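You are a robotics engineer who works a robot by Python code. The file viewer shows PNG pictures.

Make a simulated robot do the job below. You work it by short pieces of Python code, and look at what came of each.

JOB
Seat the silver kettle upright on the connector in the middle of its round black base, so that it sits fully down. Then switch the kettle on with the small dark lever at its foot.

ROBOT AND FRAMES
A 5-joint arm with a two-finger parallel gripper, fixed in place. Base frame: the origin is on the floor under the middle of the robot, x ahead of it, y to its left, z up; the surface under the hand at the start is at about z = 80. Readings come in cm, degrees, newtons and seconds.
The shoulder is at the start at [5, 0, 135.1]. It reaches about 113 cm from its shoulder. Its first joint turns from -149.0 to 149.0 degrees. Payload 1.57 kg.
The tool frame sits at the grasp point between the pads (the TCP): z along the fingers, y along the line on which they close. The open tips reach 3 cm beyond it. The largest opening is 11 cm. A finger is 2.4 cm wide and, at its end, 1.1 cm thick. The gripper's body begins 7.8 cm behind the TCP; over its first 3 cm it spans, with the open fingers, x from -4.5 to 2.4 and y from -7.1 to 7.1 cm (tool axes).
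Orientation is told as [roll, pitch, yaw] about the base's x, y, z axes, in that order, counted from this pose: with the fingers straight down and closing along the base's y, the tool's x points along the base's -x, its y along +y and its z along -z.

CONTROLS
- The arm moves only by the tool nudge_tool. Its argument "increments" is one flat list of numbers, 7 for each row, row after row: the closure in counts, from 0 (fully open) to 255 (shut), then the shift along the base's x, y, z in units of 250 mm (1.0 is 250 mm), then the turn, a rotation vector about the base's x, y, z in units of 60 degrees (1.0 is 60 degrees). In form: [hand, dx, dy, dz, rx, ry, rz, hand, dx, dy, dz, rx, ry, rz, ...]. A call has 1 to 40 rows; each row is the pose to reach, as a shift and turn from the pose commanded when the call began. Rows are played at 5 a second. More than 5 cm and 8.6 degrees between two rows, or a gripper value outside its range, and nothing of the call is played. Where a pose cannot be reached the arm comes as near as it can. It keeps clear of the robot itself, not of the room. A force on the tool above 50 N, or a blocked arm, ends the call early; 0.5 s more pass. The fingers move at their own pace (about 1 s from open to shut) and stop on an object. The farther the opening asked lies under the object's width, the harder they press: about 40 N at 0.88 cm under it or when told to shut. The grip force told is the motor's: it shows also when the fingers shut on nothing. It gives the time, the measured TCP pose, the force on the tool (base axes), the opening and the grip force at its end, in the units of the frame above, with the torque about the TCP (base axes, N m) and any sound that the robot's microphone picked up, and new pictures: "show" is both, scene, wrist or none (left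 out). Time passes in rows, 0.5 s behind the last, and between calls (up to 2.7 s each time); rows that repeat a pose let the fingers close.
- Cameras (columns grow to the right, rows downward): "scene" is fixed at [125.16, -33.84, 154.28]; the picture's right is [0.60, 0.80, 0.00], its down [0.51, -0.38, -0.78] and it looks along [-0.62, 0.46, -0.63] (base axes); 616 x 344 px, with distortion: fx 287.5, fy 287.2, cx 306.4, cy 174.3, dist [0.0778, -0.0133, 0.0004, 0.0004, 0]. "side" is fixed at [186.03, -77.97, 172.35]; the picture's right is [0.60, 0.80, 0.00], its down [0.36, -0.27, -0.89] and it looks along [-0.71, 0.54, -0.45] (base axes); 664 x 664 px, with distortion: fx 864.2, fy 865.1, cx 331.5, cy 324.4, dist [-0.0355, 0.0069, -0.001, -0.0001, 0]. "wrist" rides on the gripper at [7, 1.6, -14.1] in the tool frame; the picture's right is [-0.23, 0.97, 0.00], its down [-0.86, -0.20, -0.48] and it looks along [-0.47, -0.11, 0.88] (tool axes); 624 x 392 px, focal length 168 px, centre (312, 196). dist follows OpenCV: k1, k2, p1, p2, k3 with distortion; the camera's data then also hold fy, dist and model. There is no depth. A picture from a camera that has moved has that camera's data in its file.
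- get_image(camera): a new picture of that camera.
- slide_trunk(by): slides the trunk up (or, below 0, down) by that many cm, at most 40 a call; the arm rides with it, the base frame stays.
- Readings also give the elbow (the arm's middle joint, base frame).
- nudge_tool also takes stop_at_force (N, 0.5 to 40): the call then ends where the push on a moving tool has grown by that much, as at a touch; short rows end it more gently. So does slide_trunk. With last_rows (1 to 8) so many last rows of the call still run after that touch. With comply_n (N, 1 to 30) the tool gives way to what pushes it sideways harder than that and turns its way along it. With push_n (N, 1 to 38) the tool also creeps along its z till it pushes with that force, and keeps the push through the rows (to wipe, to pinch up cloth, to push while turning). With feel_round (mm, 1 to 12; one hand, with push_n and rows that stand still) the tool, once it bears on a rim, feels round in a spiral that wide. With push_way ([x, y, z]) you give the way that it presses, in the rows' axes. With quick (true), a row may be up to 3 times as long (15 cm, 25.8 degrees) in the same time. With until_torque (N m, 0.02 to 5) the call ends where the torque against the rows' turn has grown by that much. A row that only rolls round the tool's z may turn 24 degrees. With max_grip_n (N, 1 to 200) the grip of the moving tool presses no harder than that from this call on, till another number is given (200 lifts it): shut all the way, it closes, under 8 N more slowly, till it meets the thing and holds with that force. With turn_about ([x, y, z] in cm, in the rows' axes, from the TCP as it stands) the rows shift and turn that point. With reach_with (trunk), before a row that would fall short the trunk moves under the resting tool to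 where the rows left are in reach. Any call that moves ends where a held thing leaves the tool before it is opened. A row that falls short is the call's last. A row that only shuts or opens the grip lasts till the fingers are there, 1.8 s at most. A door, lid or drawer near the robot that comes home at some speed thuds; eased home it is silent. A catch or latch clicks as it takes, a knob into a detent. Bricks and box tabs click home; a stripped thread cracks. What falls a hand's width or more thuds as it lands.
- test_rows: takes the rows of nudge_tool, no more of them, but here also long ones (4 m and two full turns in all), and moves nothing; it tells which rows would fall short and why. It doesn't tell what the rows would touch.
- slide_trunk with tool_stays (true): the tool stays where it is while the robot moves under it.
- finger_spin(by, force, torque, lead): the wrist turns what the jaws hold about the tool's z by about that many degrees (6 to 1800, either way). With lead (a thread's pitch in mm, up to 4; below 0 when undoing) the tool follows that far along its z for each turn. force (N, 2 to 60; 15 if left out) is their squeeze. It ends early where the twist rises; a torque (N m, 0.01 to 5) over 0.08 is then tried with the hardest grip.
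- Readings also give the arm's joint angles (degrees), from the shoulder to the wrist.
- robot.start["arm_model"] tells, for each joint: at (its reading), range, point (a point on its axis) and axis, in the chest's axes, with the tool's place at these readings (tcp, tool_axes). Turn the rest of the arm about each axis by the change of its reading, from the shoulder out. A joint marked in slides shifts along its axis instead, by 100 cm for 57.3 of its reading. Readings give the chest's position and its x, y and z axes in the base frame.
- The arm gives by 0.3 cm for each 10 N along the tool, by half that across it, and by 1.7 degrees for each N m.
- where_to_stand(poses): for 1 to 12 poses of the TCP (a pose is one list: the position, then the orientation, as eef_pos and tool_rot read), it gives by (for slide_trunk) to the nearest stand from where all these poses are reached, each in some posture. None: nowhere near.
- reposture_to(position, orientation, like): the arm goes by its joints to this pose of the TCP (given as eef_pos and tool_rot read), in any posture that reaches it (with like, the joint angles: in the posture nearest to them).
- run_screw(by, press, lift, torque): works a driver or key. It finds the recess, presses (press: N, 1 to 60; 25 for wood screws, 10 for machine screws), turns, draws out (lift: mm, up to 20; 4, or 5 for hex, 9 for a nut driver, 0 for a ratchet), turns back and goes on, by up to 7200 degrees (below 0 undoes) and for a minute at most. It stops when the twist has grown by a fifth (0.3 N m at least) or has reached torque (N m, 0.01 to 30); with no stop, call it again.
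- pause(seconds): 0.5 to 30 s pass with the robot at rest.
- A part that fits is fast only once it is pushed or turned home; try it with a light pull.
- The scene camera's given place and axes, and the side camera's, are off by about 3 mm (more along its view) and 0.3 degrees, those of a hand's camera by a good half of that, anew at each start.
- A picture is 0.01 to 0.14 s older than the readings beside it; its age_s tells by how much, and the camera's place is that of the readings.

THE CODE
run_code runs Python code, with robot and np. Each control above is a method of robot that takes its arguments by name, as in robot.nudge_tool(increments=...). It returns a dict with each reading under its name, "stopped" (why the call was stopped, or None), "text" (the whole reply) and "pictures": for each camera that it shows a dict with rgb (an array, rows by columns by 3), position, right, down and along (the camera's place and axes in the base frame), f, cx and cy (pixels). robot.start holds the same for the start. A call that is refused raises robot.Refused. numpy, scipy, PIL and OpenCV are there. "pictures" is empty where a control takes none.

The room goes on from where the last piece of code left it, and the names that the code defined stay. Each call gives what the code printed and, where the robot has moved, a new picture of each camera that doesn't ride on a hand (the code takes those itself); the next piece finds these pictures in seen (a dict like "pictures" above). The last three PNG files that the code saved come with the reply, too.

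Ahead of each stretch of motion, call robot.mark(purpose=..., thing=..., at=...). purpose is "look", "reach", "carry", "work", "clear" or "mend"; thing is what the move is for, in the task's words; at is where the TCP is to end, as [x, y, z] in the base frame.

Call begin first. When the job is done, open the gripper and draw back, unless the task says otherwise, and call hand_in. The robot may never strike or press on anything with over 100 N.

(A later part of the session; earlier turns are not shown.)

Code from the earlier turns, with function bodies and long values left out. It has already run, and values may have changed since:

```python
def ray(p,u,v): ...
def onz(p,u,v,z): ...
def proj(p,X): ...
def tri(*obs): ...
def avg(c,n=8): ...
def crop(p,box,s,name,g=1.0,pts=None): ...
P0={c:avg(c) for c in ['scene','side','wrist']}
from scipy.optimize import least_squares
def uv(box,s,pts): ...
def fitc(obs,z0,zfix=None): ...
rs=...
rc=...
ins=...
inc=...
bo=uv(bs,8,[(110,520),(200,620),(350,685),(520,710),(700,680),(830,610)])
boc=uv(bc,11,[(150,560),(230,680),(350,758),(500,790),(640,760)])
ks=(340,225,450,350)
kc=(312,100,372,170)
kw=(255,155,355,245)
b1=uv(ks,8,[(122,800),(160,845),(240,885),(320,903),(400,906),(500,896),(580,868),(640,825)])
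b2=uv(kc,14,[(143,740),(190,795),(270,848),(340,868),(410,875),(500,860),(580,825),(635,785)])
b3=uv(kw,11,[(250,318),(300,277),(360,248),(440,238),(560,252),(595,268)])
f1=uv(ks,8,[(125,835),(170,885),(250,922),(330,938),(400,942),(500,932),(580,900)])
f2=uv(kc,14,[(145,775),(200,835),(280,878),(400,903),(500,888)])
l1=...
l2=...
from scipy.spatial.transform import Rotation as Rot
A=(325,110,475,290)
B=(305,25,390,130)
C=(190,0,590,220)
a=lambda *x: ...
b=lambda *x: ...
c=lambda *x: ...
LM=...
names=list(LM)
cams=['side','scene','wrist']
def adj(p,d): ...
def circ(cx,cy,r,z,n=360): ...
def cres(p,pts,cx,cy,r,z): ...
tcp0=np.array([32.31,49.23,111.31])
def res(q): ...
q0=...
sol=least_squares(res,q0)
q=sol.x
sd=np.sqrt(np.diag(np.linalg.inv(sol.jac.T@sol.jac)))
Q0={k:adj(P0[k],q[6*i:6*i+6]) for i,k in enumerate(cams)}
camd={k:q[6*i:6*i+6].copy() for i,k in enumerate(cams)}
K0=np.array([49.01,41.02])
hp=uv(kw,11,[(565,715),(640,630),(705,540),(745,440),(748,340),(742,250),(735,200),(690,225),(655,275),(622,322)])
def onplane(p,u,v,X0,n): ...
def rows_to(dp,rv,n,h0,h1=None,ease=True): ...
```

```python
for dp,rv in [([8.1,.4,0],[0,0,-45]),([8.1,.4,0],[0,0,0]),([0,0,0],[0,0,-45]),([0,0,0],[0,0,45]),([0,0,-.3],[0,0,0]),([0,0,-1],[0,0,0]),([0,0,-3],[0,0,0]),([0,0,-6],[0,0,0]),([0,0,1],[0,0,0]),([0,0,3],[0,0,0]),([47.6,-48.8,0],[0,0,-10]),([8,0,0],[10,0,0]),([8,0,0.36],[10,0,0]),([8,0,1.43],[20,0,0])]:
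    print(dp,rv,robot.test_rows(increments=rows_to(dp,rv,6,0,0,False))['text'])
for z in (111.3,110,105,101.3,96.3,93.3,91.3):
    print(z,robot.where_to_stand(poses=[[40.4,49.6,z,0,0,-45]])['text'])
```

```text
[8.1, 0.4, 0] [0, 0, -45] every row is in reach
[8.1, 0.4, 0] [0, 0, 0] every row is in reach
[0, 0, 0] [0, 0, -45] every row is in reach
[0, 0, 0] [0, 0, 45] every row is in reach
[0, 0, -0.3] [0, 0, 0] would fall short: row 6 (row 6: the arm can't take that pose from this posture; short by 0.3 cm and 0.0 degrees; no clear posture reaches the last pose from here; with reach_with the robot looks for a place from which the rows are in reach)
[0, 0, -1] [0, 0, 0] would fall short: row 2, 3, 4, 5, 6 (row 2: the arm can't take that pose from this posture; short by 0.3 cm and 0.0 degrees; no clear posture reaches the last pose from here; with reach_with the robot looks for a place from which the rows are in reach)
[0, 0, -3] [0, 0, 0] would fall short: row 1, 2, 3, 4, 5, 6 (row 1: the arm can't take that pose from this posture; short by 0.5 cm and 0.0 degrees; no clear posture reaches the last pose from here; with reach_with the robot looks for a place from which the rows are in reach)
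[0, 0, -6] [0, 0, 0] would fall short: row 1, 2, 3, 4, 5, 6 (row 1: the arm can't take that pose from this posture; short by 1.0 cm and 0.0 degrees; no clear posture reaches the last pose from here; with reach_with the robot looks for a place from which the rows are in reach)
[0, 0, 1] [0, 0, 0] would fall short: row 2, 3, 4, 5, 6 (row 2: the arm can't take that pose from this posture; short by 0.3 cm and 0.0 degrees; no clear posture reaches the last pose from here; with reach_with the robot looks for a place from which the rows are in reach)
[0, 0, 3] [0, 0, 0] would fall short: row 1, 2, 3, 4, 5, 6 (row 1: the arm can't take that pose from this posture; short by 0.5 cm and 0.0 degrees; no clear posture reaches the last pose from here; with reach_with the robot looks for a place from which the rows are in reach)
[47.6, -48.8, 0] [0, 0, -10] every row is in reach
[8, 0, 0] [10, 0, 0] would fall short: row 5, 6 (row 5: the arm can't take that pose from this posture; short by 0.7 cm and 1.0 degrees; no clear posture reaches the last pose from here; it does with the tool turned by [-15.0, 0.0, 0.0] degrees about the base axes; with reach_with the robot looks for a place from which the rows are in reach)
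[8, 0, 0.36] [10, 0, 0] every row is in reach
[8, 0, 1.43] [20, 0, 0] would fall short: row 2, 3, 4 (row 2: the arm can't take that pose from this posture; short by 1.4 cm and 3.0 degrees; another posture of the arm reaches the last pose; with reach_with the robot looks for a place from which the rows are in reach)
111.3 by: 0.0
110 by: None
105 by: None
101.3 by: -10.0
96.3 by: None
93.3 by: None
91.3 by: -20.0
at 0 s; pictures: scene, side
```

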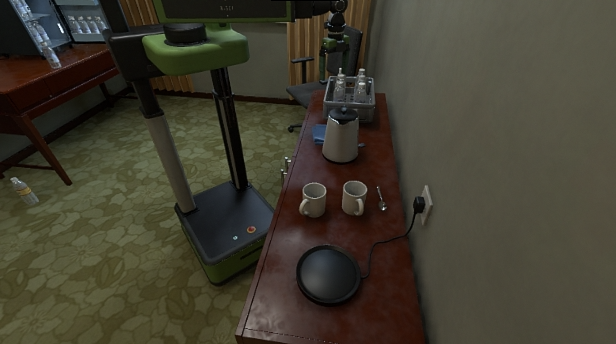

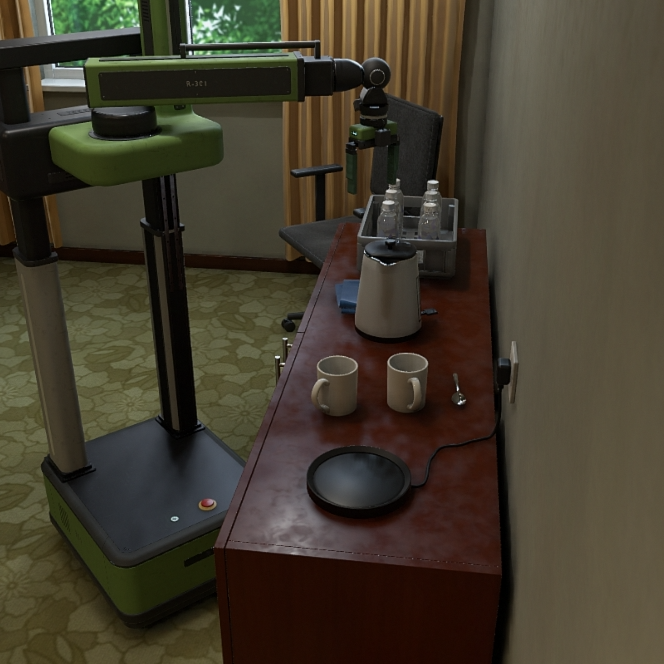

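```python
def unit(deg): return np.array([np.cos(np.radians(deg)),np.sin(np.radians(deg)),0])
G=np.r_[K0,0]+12.0*unit(135)
robot.mark(purpose="reach",thing="silver kettle's handle",at=[round(G[0],1),round(G[1],1),93.5])
Rc=Rot.from_euler('xyz',robot.start['tool_rot'],degrees=True)
rv=(Rot.from_euler('z',-45,degrees=True)*Rc.inv()).as_rotvec(degrees=True)
r=robot.nudge_tool(increments=rows_to([G[0]-32.31,G[1]-49.23,0],rv,9,0,90),show='none')
print(r['text'])
W1=avg('wrist',6); print({k:v for k,v in W1.items() if k!='rgb'})
crop(W1,(0,0,624,392),2,'a.png',0.7)
H=np.array([np.r_[K0,0]+rr*unit(135)+[0,0,z] for rr,z in [(5.9, 97.9), (8.4, 98.4), (10.5, 98.3), (11.9, 96.9), (12.3, 93.5), (12.5, 89.4), (12.5, 86.4), (10.8, 84.2), (9.2, 84.1), (7.7, 84.0)]])
crop(W1,(250,120,380,250),8,'b.png',0.6,np.r_[H,circ(*K0,7.82,81.5,60),circ(*K0,5.72,100.04,60)])
```

```text
t: 2.2
eef_pos: [40.63, 49.69, 111.33]
tool_rot: [0.0, 0.1, -45.3]
force: [-0.5, 0.3, -0.8]
moment: [-0.01, 0.0, 0.06]
opening: 7.24
grip_force: 0.1
joint angles: [-54.3, 0.0, 0.0, 5.2, 0.1, -90.0, 99.6]
elbow: [34.51, 41.41, 135.15]
joints allow a turn about the tool's z of: [70.0, -270.0]
trunk travel left (down, up): [-84.6, 12.4]
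chest position: [-0.03, -0.02, 135.08]
chest axes: [[1.0, 0.0, 0.0001], [0.0, 1.0, 0.0], [-0.0001, 0.0, 1.0]]
{'position': array([ 36.71,  55.65, 125.52]), 'right': array([ 0.853 ,  0.5219, -0.0014]), 'down': array([ 0.4595, -0.7499,  0.4759]), 'along': array([ 0.2473, -0.4065, -0.8795]), 'f': 167.7, 'cx': 312.0, 'cy': 196.0, 'age_s': 0.114}
at 2 s; pictures: scene, side, a.png, b.png
```

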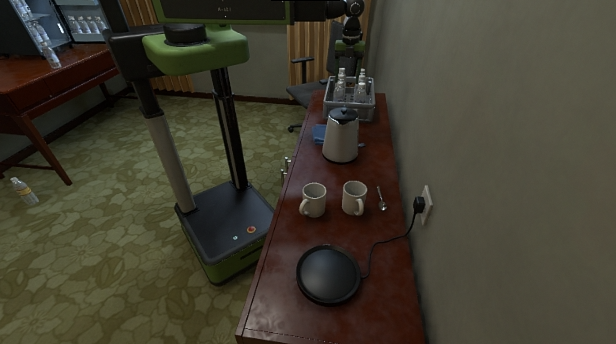

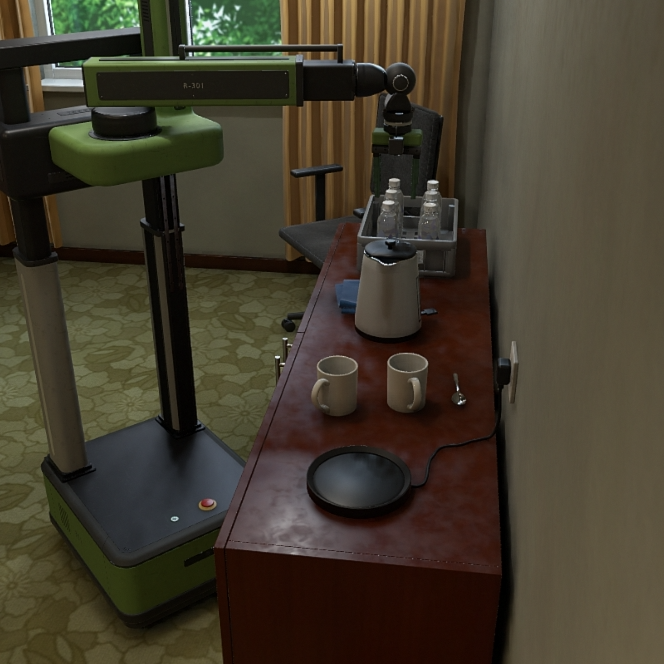

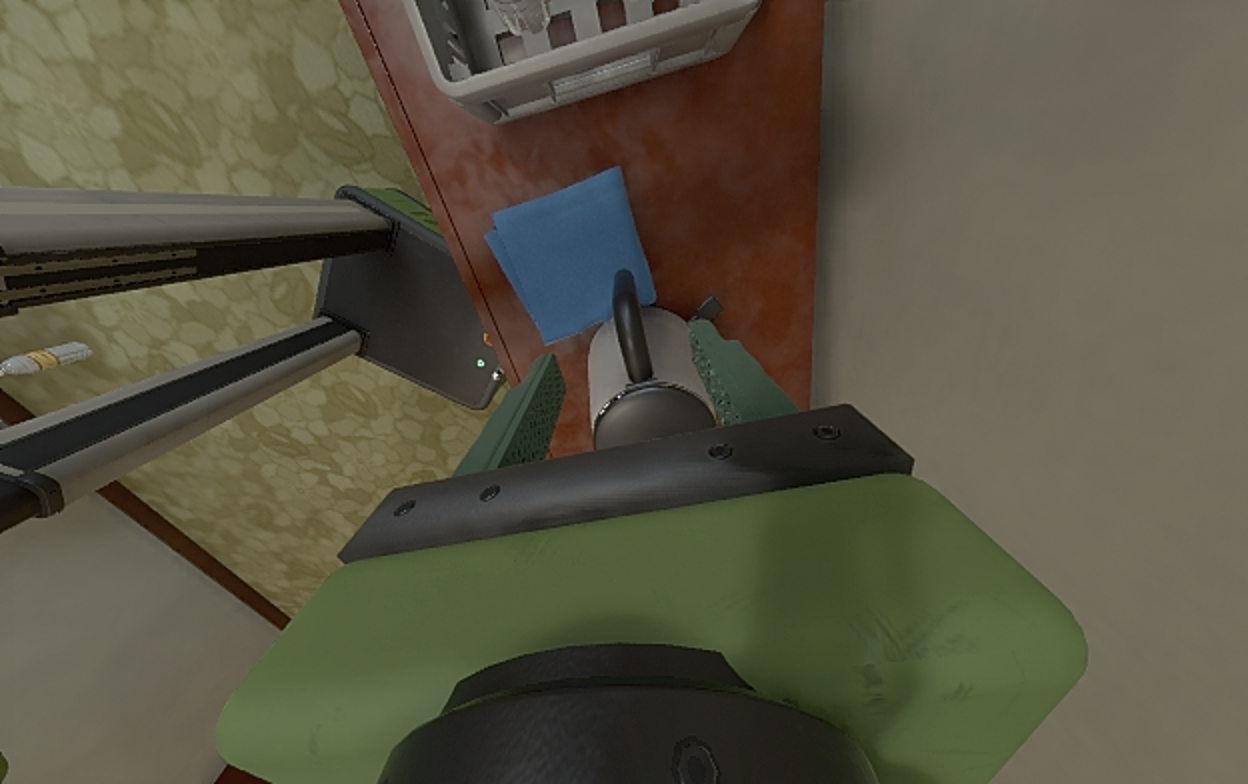

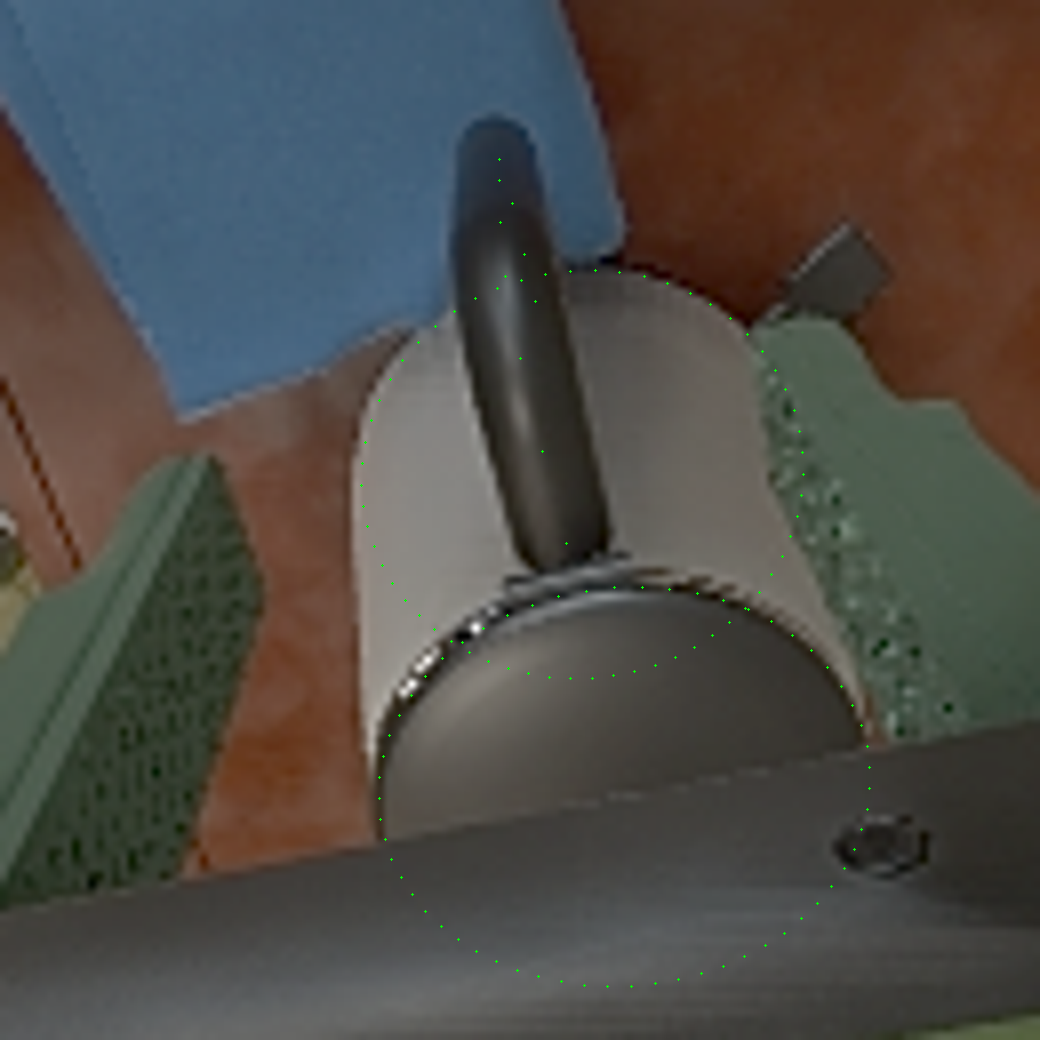

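```python
r=robot.slide_trunk(by=-18.0)
print(r['text'])
W2=avg('wrist',6); print({k:v for k,v in W2.items() if k!='rgb'})
crop(W2,(0,0,624,392),2,'a.png',0.7)
crop(W2,(220,100,420,260),6,'b.png',0.6,np.r_[H,circ(*K0,7.82,81.5,60)])
S2=avg('side',4); crop(S2,(330,170,460,350),6,'c.png',0.6)
```

```text
t: 4.7
eef_pos: [40.58, 49.55, 93.38]
tool_rot: [0.1, 0.0, -45.2]
force: [1.2, 0.1, 0.7]
moment: [0.01, -0.01, -0.01]
opening: 7.24
grip_force: 0.1
joint angles: [-54.3, 0.0, 0.0, 5.1, 0.0, -89.9, 99.5]
elbow: [34.56, 41.31, 117.33]
trunk travel left (down, up): [-66.6, 30.4]
chest position: [-0.04, 0.06, 117.05]
chest axes: [[1.0, 0.0, 0.0002], [0.0, 1.0, 0.0], [-0.0002, 0.0, 1.0]]
{'position': array([ 36.79,  55.53, 107.36]), 'right': array([8.509e-01, 5.252e-01, 5.000e-04]), 'down': array([ 0.4612, -0.7477,  0.4778]), 'along': array([ 0.2513, -0.4063, -0.8785]), 'f': 167.7, 'cx': 312.0, 'cy': 196.0, 'age_s': 0.117}
at 5 s; pictures: scene, side, a.png, b.png, c.png
```

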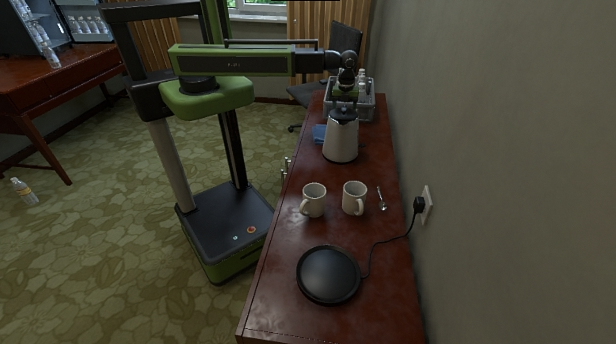

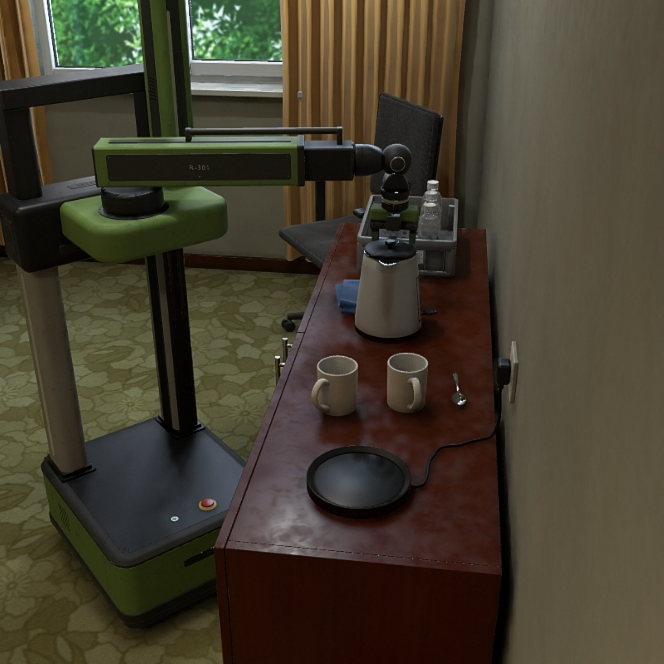

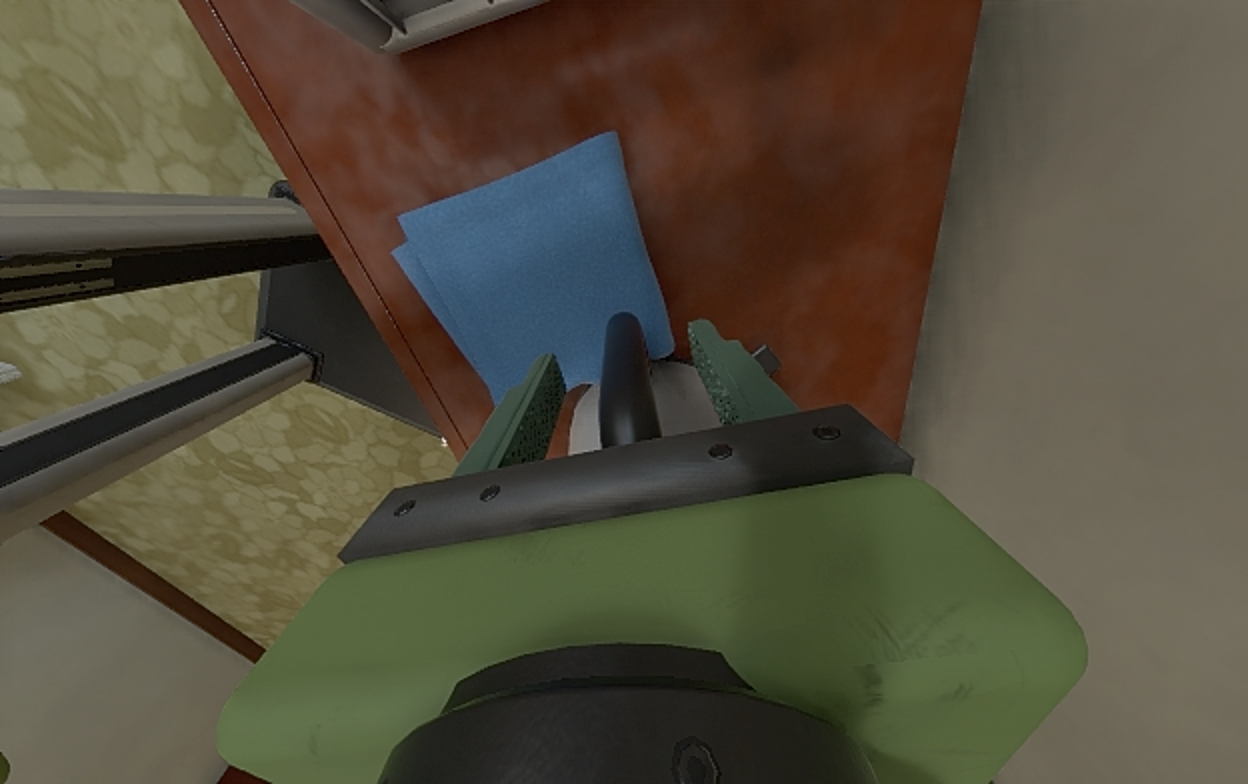

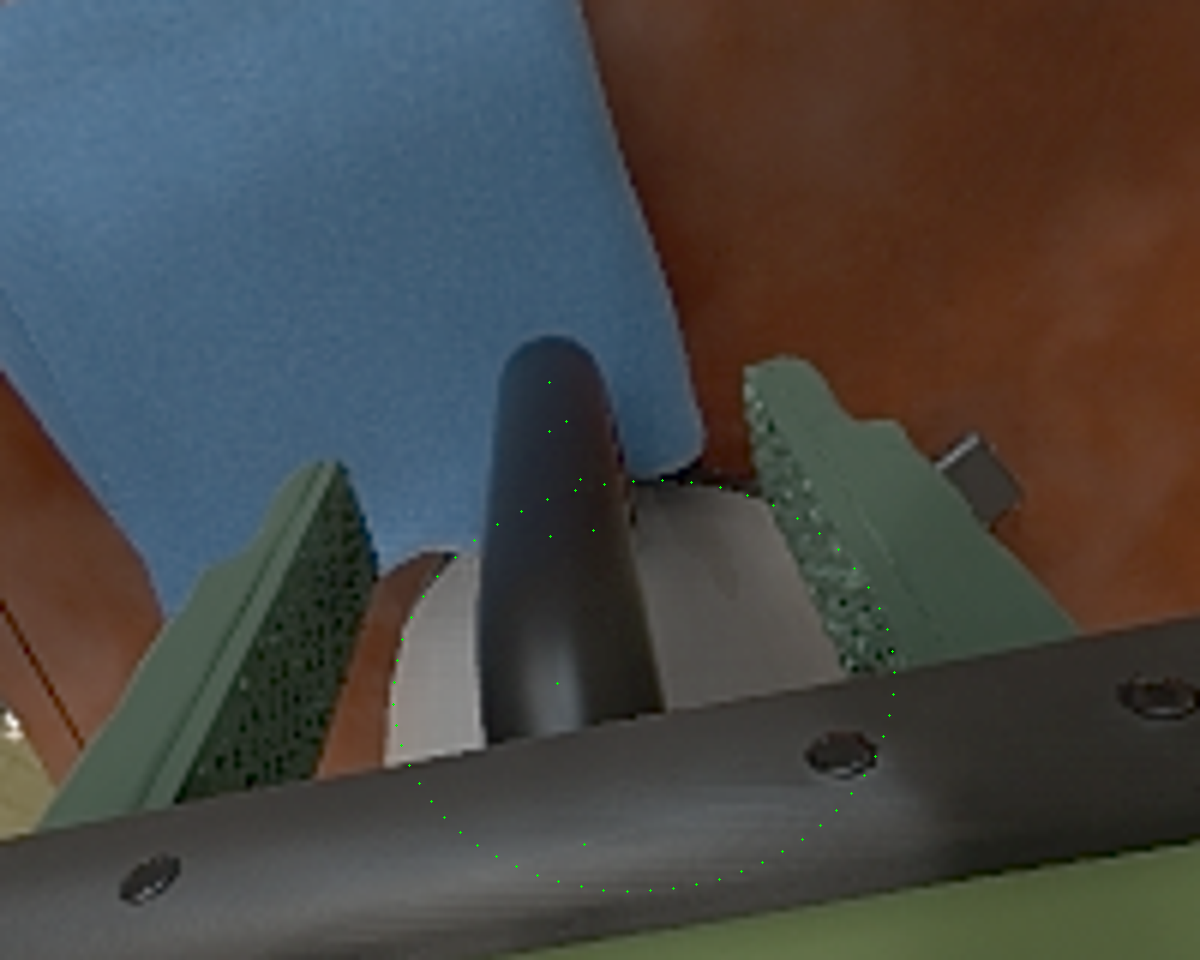

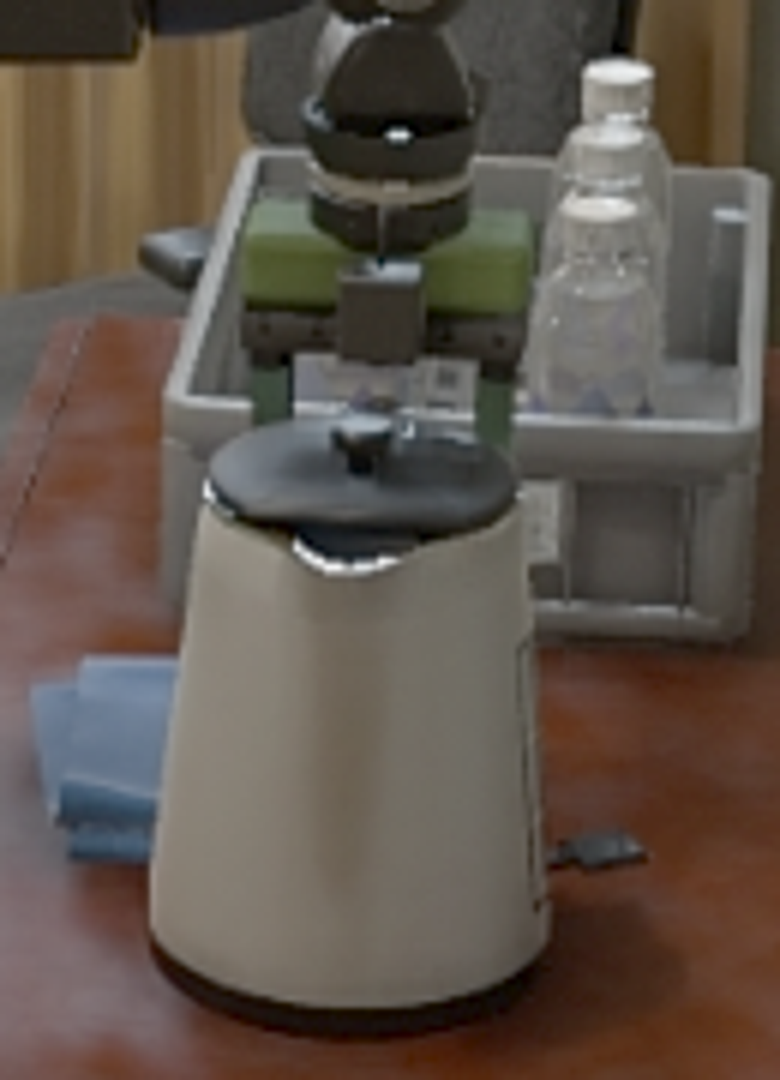

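```python
r=robot.nudge_tool(increments=[255,0,0,0,0,0,0],show='none')
print(r['text']); grasp=r
if 1.3<r['opening']<2.8:
    robot.mark(purpose="carry",thing="silver kettle",at=[80.1,0.4,94.7])
    r=robot.slide_trunk(by=3.0)
    print(r['text'])
W3=avg('wrist',6)
crop(W3,(220,100,420,260),6,'b.png',0.6,np.r_[H,circ(*K0,7.82,81.5,60)]+[0,0,3])
S3=avg('side',4); crop(S3,(330,170,460,350),6,'c.png',0.6)
```

```text
t: 5.5
eef_pos: [40.66, 49.56, 93.21]
tool_rot: [0.0, 0.0, -45.3]
force: [0.7, -0.3, 0.2]
mean force: [0.38, 0.0, 0.18]
moment: [0.0, 0.03, 0.02]
opening: 2.4
grip_force: 39.9
joint angles: [-54.3, 0.0, 0.0, 5.2, 0.0, -90.0, 99.6]
elbow: [34.9, 41.3, 117.41]
joints allow a turn about the tool's z of: [70.0, -270.0]
trunk travel left (down, up): [-66.6, 30.4]
chest position: [-0.03, 0.07, 117.08]
chest axes: [[1.0, 0.0, 0.0001], [0.0, 1.0, 0.0], [-0.0001, 0.0, 1.0]]
t: 6.6
eef_pos: [40.51, 49.53, 96.55]
tool_rot: [0.0, 0.6, -45.2]
force: [0.2, -0.1, -8.7]
moment: [0.23, 0.23, -0.02]
opening: 2.41
grip_force: 39.8
joint angles: [-54.1, 0.0, 0.0, 5.1, 0.6, -89.8, 99.3]
elbow: [34.9, 41.44, 120.49]
trunk travel left (down, up): [-69.6, 27.4]
chest position: [-0.05, 0.08, 120.4]
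chest axes: [[1.0, 0.0, -0.0002], [0.0, 1.0, -0.0004], [0.0002, 0.0004, 1.0]]
at 7 s; pictures: scene, side, b.png, c.png
```

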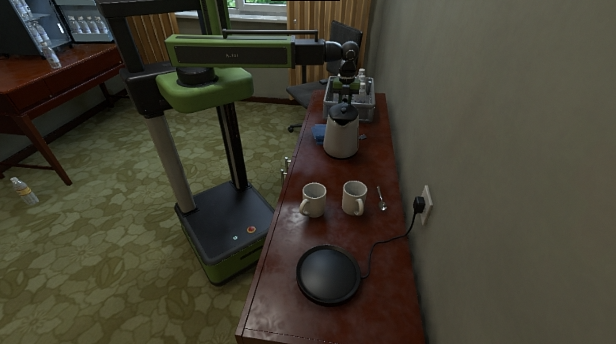

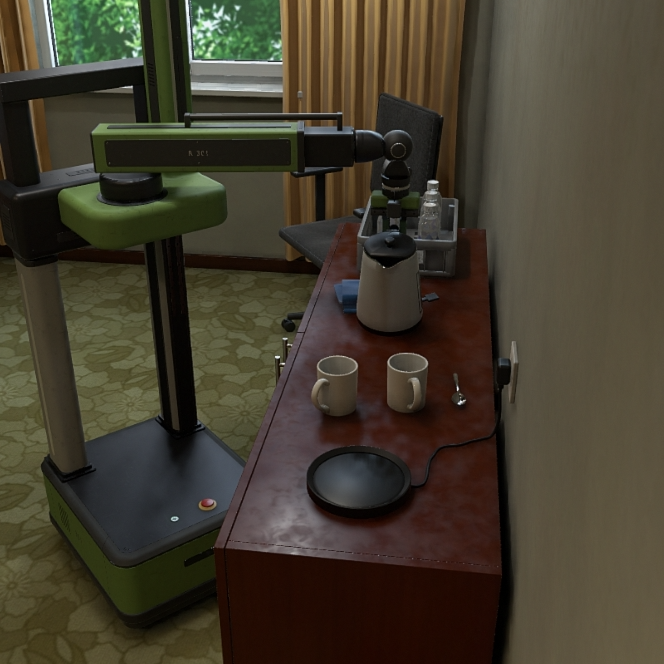

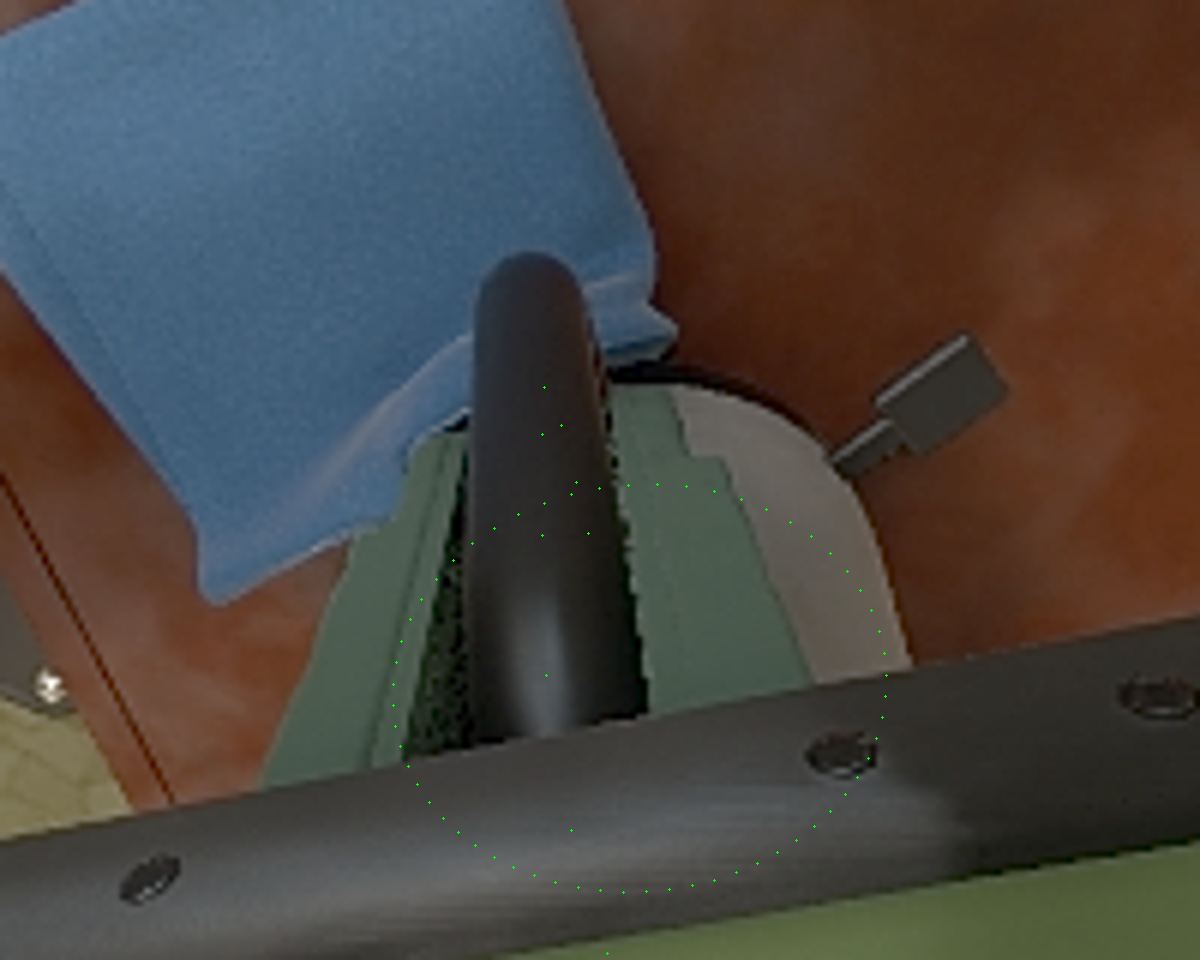

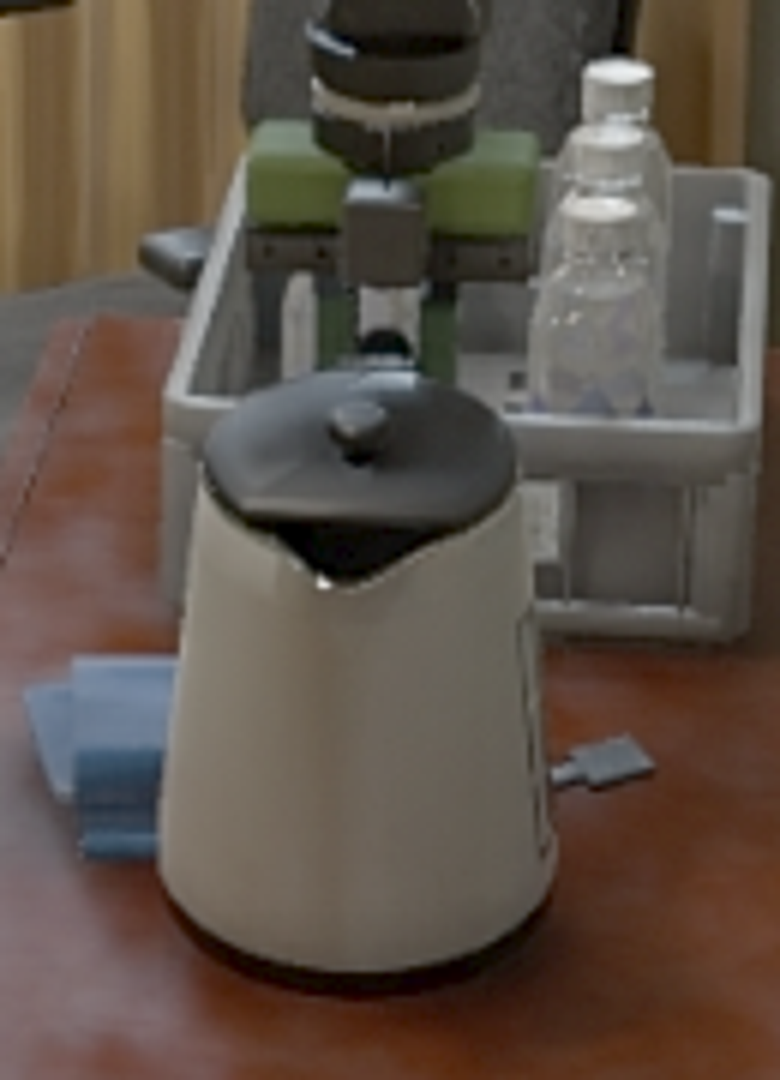

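```python
r=robot.pause(seconds=0.5); print(r['text'])
W3=avg('wrist',6); S3=avg('side',6); C3=avg('scene',6)
print({k:v for k,v in W3.items() if k!='rgb'})
crop(W3,(220,100,420,260),6,'a.png',0.6)
crop(S3,ks,8,'b.png',0.6); crop(C3,kc,14,'c.png',0.6)
```

```text
t: 7.1
eef_pos: [40.51, 49.54, 96.53]
tool_rot: [0.0, 0.5, -45.2]
force: [0.5, 0.2, -6.6]
mean force: [-0.18, 0.17, -7.44]
moment: [0.21, 0.2, -0.02]
opening: 2.4
grip_force: 40.3
joint angles: [-54.2, 0.0, 0.0, 5.1, 0.5, -89.9, 99.4]
elbow: [34.9, 41.44, 120.49]
trunk travel left (down, up): [-69.6, 27.4]
chest position: [-0.06, 0.09, 120.39]
chest axes: [[1.0, 0.0, -0.0001], [0.0, 1.0, -0.0004], [0.0001, 0.0004, 1.0]]
{'position': array([ 36.87,  55.7 , 110.82]), 'right': array([ 0.851 ,  0.5251, -0.0018]), 'down': array([ 0.4637, -0.7499,  0.4717]), 'along': array([ 0.2464, -0.4023, -0.8818]), 'f': 167.7, 'cx': 312.0, 'cy': 196.0, 'age_s': 0.127}
at 7 s; pictures: scene, side, a.png, b.png, c.png
```

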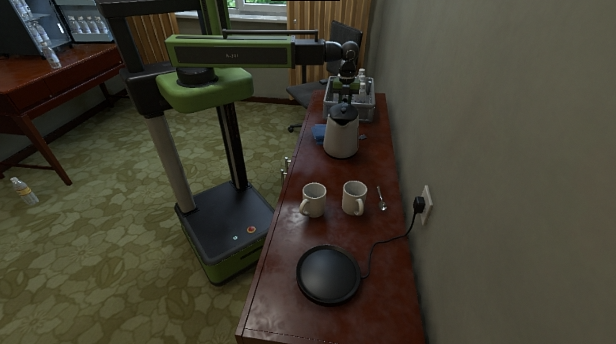

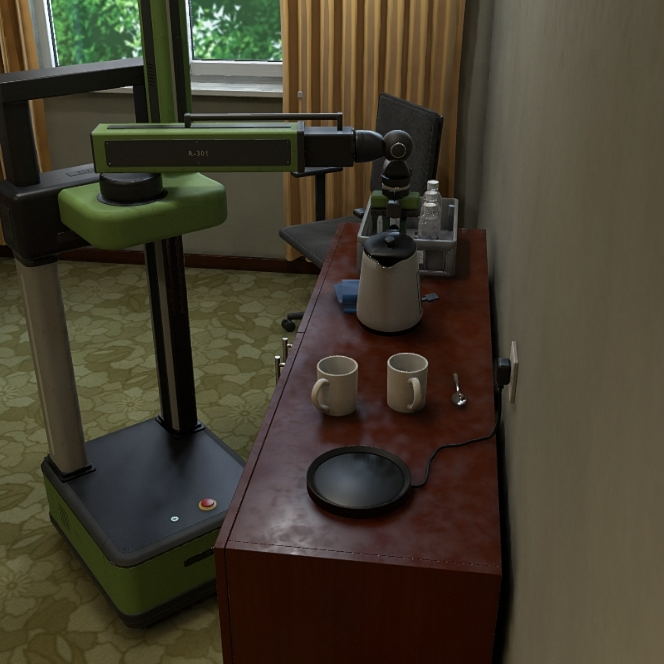

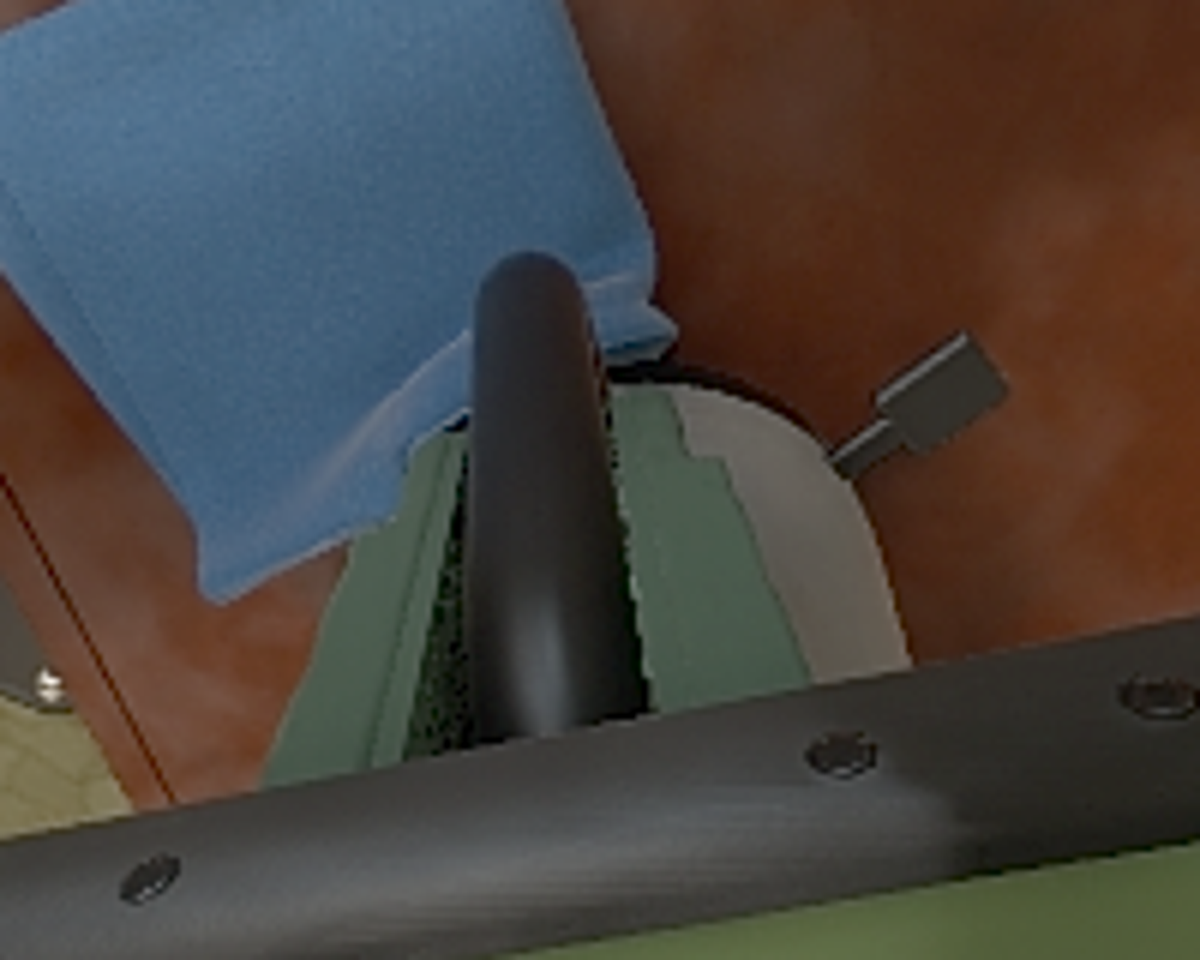

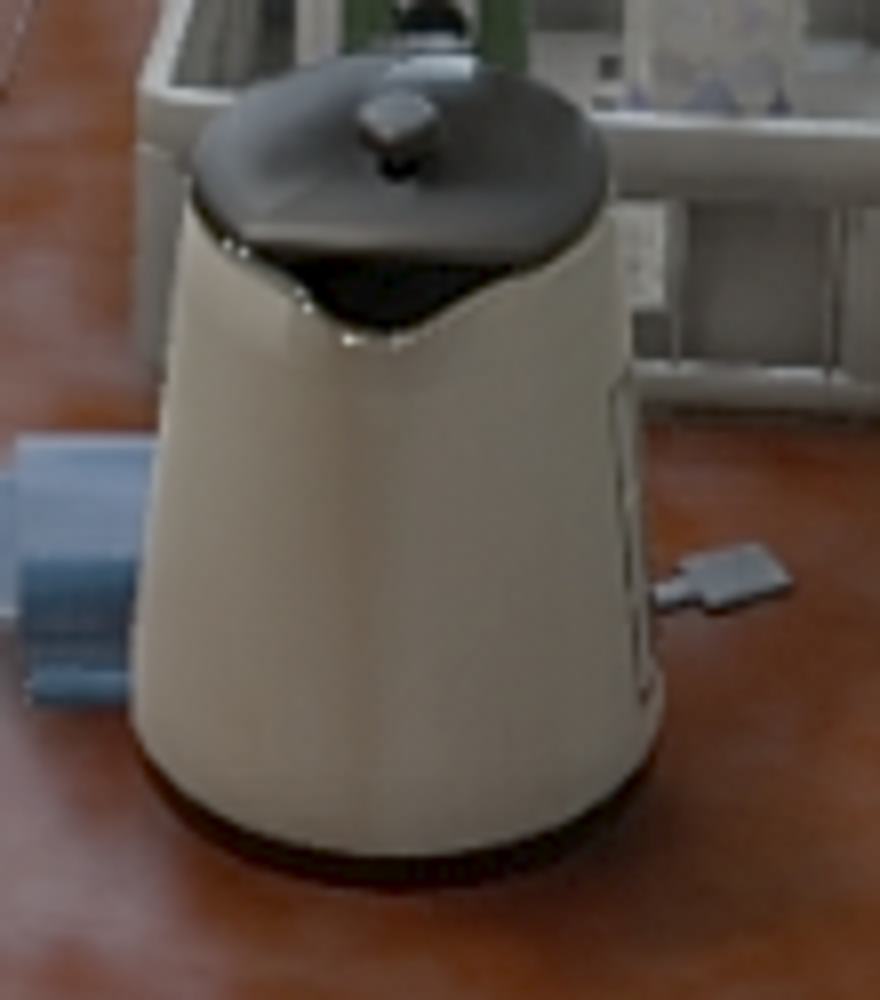

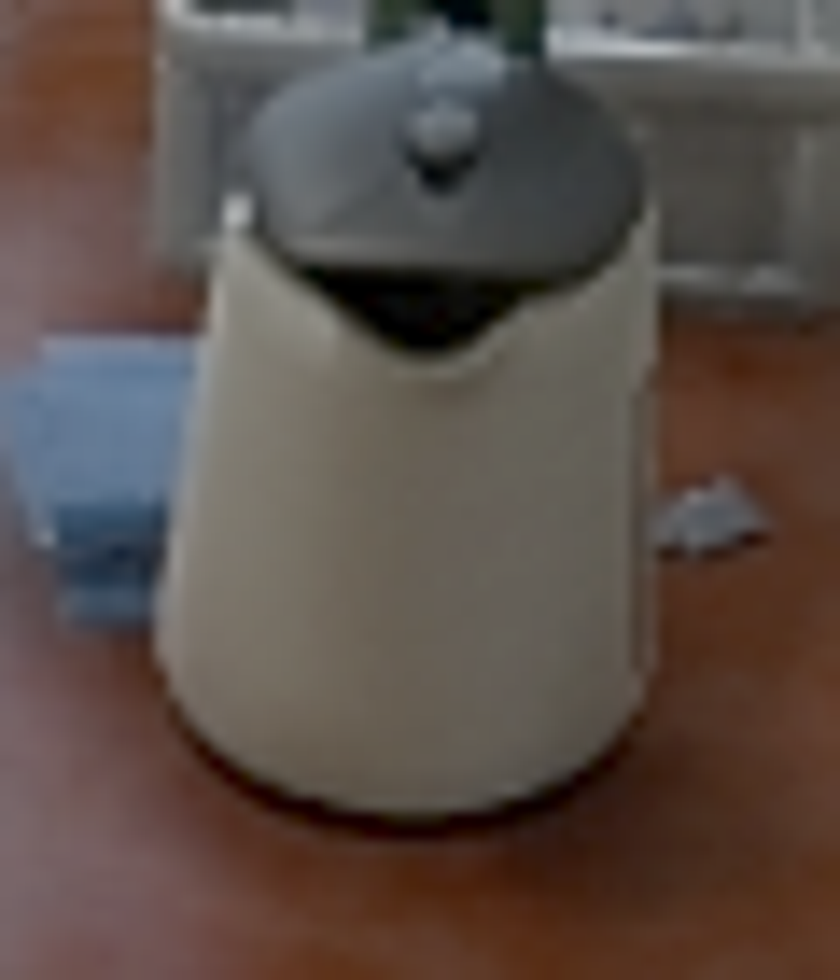

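```python
w1b=(250,120,380,250); w2b=(220,100,420,260)
# lever corners: inner-handle side, outer-handle side, outer-far, inner-far
c0=uv(kw,11,[(838,497),(938,500),(935,570),(835,568)])
c1=uv(w1b,8,[(790,283),(850,228),(890,272),(835,326)])
c2=uv(w2b,6,[(0,0),(978,438),(1022,494),(0,0)])
cs=uv(ks,8,[(672,680),(745,666),(782,696),(702,710)])
LC=[]
for i in range(4):
    obs=[(Q0['wrist'],*c0[i]),(W1,*c1[i]),(Q0['side'],*cs[i])]+([(W2,*c2[i])] if i in(1,2) else [])
    X,e=tri(*obs); LC.append(X); print(X.round(2),np.round(e,2))
LC=np.array(LC)
ZT=80.25
Rk0=Rot.from_euler('z',135,degrees=True); Ok0=np.r_[K0,ZT]
loc=lambda X:Rk0.inv().apply(np.array(X)-Ok0)
LCl=loc(LC); Hl=loc(H); print(LCl.round(2))
knob_l=np.array([0,0,21.75]); spout_l=np.array([-8.25,0,19.25])
def cdist(p,pts,R,O,r,z):
    c_=proj(p,R.apply(circ(0,0,r,z,1440))+O); out=[]
    cen=c_.mean(0)
    for x in np.array(pts):
        i=np.argmin(np.linalg.norm(c_-x,axis=1)); t=c_[(i+1)%1440]-c_[i-1]; n=np.array([t[1],-t[0]])/np.linalg.norm(t)
        out.append(n@(x-c_[i]))
    return out
def fitk(points,circles,R0,O0):
    def f(q):
        R=Rot.from_rotvec(q[3:],degrees=True)*R0; O=O0+q[:3]; r=[]
        for p,X,o in points: r+=list(proj(p,R.apply(X)+O)[0]-o)
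        for p,pts,rad,z in circles: r+=cdist(p,pts,R,O,rad,z)
        return r
    s=least_squares(f,np.zeros(6)+1e-3,diff_step=None); q=s.x
    R=Rot.from_rotvec(q[3:],degrees=True)*R0; O=O0+q[:3]
    print('O',O.round(2),'yaw,pitch,roll',R.as_euler('ZYX',degrees=True).round(1),'rms',np.std(s.fun).round(2),'lowest',(R.apply(circ(0,0,7.63,0))+O)[:,2].min().round(2))
    return R,O
S=Q0['side'];Cc=Q0['scene']
pts=[(S,knob_l,uv(ks,8,[(398,112)])[0]),(Cc,knob_l,uv(kc,14,[(442,125)])[0]),(S,spout_l,uv(ks,8,[(378,340)])[0]),(Cc,spout_l,uv(kc,14,[(420,368)])[0])]
pts+=[(W3,LCl[i],x) for i,x in enumerate(uv(w2b,6,[(877,405),(967,338),(1009,390),(918,454)]))]
pts+=[(S,LCl[i],x) for i,x in enumerate(uv(ks,8,[(680,560),(758,543),(793,583),(712,605)]))]
cir=[(S,uv(ks,8,[(140,740),(190,795),(280,842),(400,858),(520,840),(600,798),(650,745)]),7.82,1.25),(W3,uv(w2b,6,[(690,390),(760,405),(820,447)]),7.82,1.25)]
R3,O3=fitk(pts,cir,Rk0,Ok0)
print((R3.apply(Hl)+O3-[40.51,49.54,96.53])@np.array([unit(135),unit(225),[0,0,1]]).T)
print((H-[40.66,49.56,93.21])@np.array([unit(135),unit(225),[0,0,1]]).T)
```

```text
[50.53 50.86 82.49] [0.09 0.04 0.07]
[51.13 53.35 82.49] [0.06 0.09 0.01 0.05]
[53.22 52.88 82.48] [0.15 0.18 0.05 0.06]
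[52.61 50.39 82.49] [0.1  0.16 0.1 ]
[[  5.89  -8.04   2.24]
 [  7.22 -10.21   2.24]
 [  5.42 -11.36   2.23]
 [  4.07  -9.17   2.24]]
O [46.74 43.5  81.62] yaw,pitch,roll [135.  -11.2  -0.5] rms 0.45 lowest 80.13
[[-6.31509636e+00  3.20351211e-02  3.54743357e+00]
 [-3.95983524e+00  3.83654796e-02  4.52349965e+00]
 [-1.88040970e+00  3.90389864e-02  4.83332048e+00]
 [-2.35135723e-01  2.75803129e-02  3.73198391e+00]
 [ 8.17670680e-01 -2.48586928e-03  4.74577780e-01]
 [ 1.81025638e+00 -3.89527807e-02 -3.50831612e+00]
 [ 2.39298451e+00 -6.57450562e-02 -6.45105466e+00]
 [ 1.15269839e+00 -8.66609108e-02 -8.93927749e+00]
 [-3.97402124e-01 -8.87475734e-02 -9.34815896e+00]
 [-1.84940734e+00 -9.07596368e-02 -9.73761604e+00]]
[[-6.04303353  0.13435029  4.69      ]
 [-3.54303353  0.13435029  5.19      ]
 [-1.44303353  0.13435029  5.09      ]
 [-0.04303353  0.13435029  3.69      ]
 [ 0.35696647  0.13435029  0.29      ]
 [ 0.55696647  0.13435029 -3.81      ]
 [ 0.55696647  0.13435029 -6.81      ]
 [-1.14303353  0.13435029 -9.01      ]
 [-2.74303353  0.13435029 -9.11      ]
 [-4.24303353  0.13435029 -9.21      ]]
at 7 s; pictures: none, as the robot has not moved
```

```python
robot.mark(purpose="mend",thing="silver kettle",at=[40.6,49.6,93.3])
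r=robot.slide_trunk(by=-3.1,stop_at_force=22); print(r['text'])
W4=avg('wrist',6); S4=avg('side',6); C4=avg('scene',6)
crop(W4,w2b,6,'a.png',0.6,np.r_[H,LC,circ(*K0,7.82,81.5,60)])
crop(adj(S4,camd['side']),ks,8,'b.png',0.6,np.r_[LC,circ(*K0,7.82,81.5,60),circ(*K0,5.72,100.04,60)])
```

```text
t: 8.5
eef_pos: [40.46, 49.66, 96.43]
tool_rot: [0.1, 0.0, -45.0]
force: [1.0, -0.8, -11.1]
moment: [0.28, 0.3, 0.0]
opening: 2.41
grip_force: 40.3
joint angles: [-54.6, 0.0, 0.0, 5.1, -0.1, -89.9, 99.7]
elbow: [34.71, 41.65, 120.5]
trunk travel left (down, up): [-69.5, 27.5]
chest position: [0.08, 0.04, 120.2]
chest axes: [[1.0, 0.0, -0.0001], [0.0, 1.0, -0.0003], [0.0001, 0.0003, 1.0]]
stopped: the force on the tool changed by as much as was asked; the commanded pose is now the measured one
at 8 s; pictures: scene, side, a.png, b.png
```

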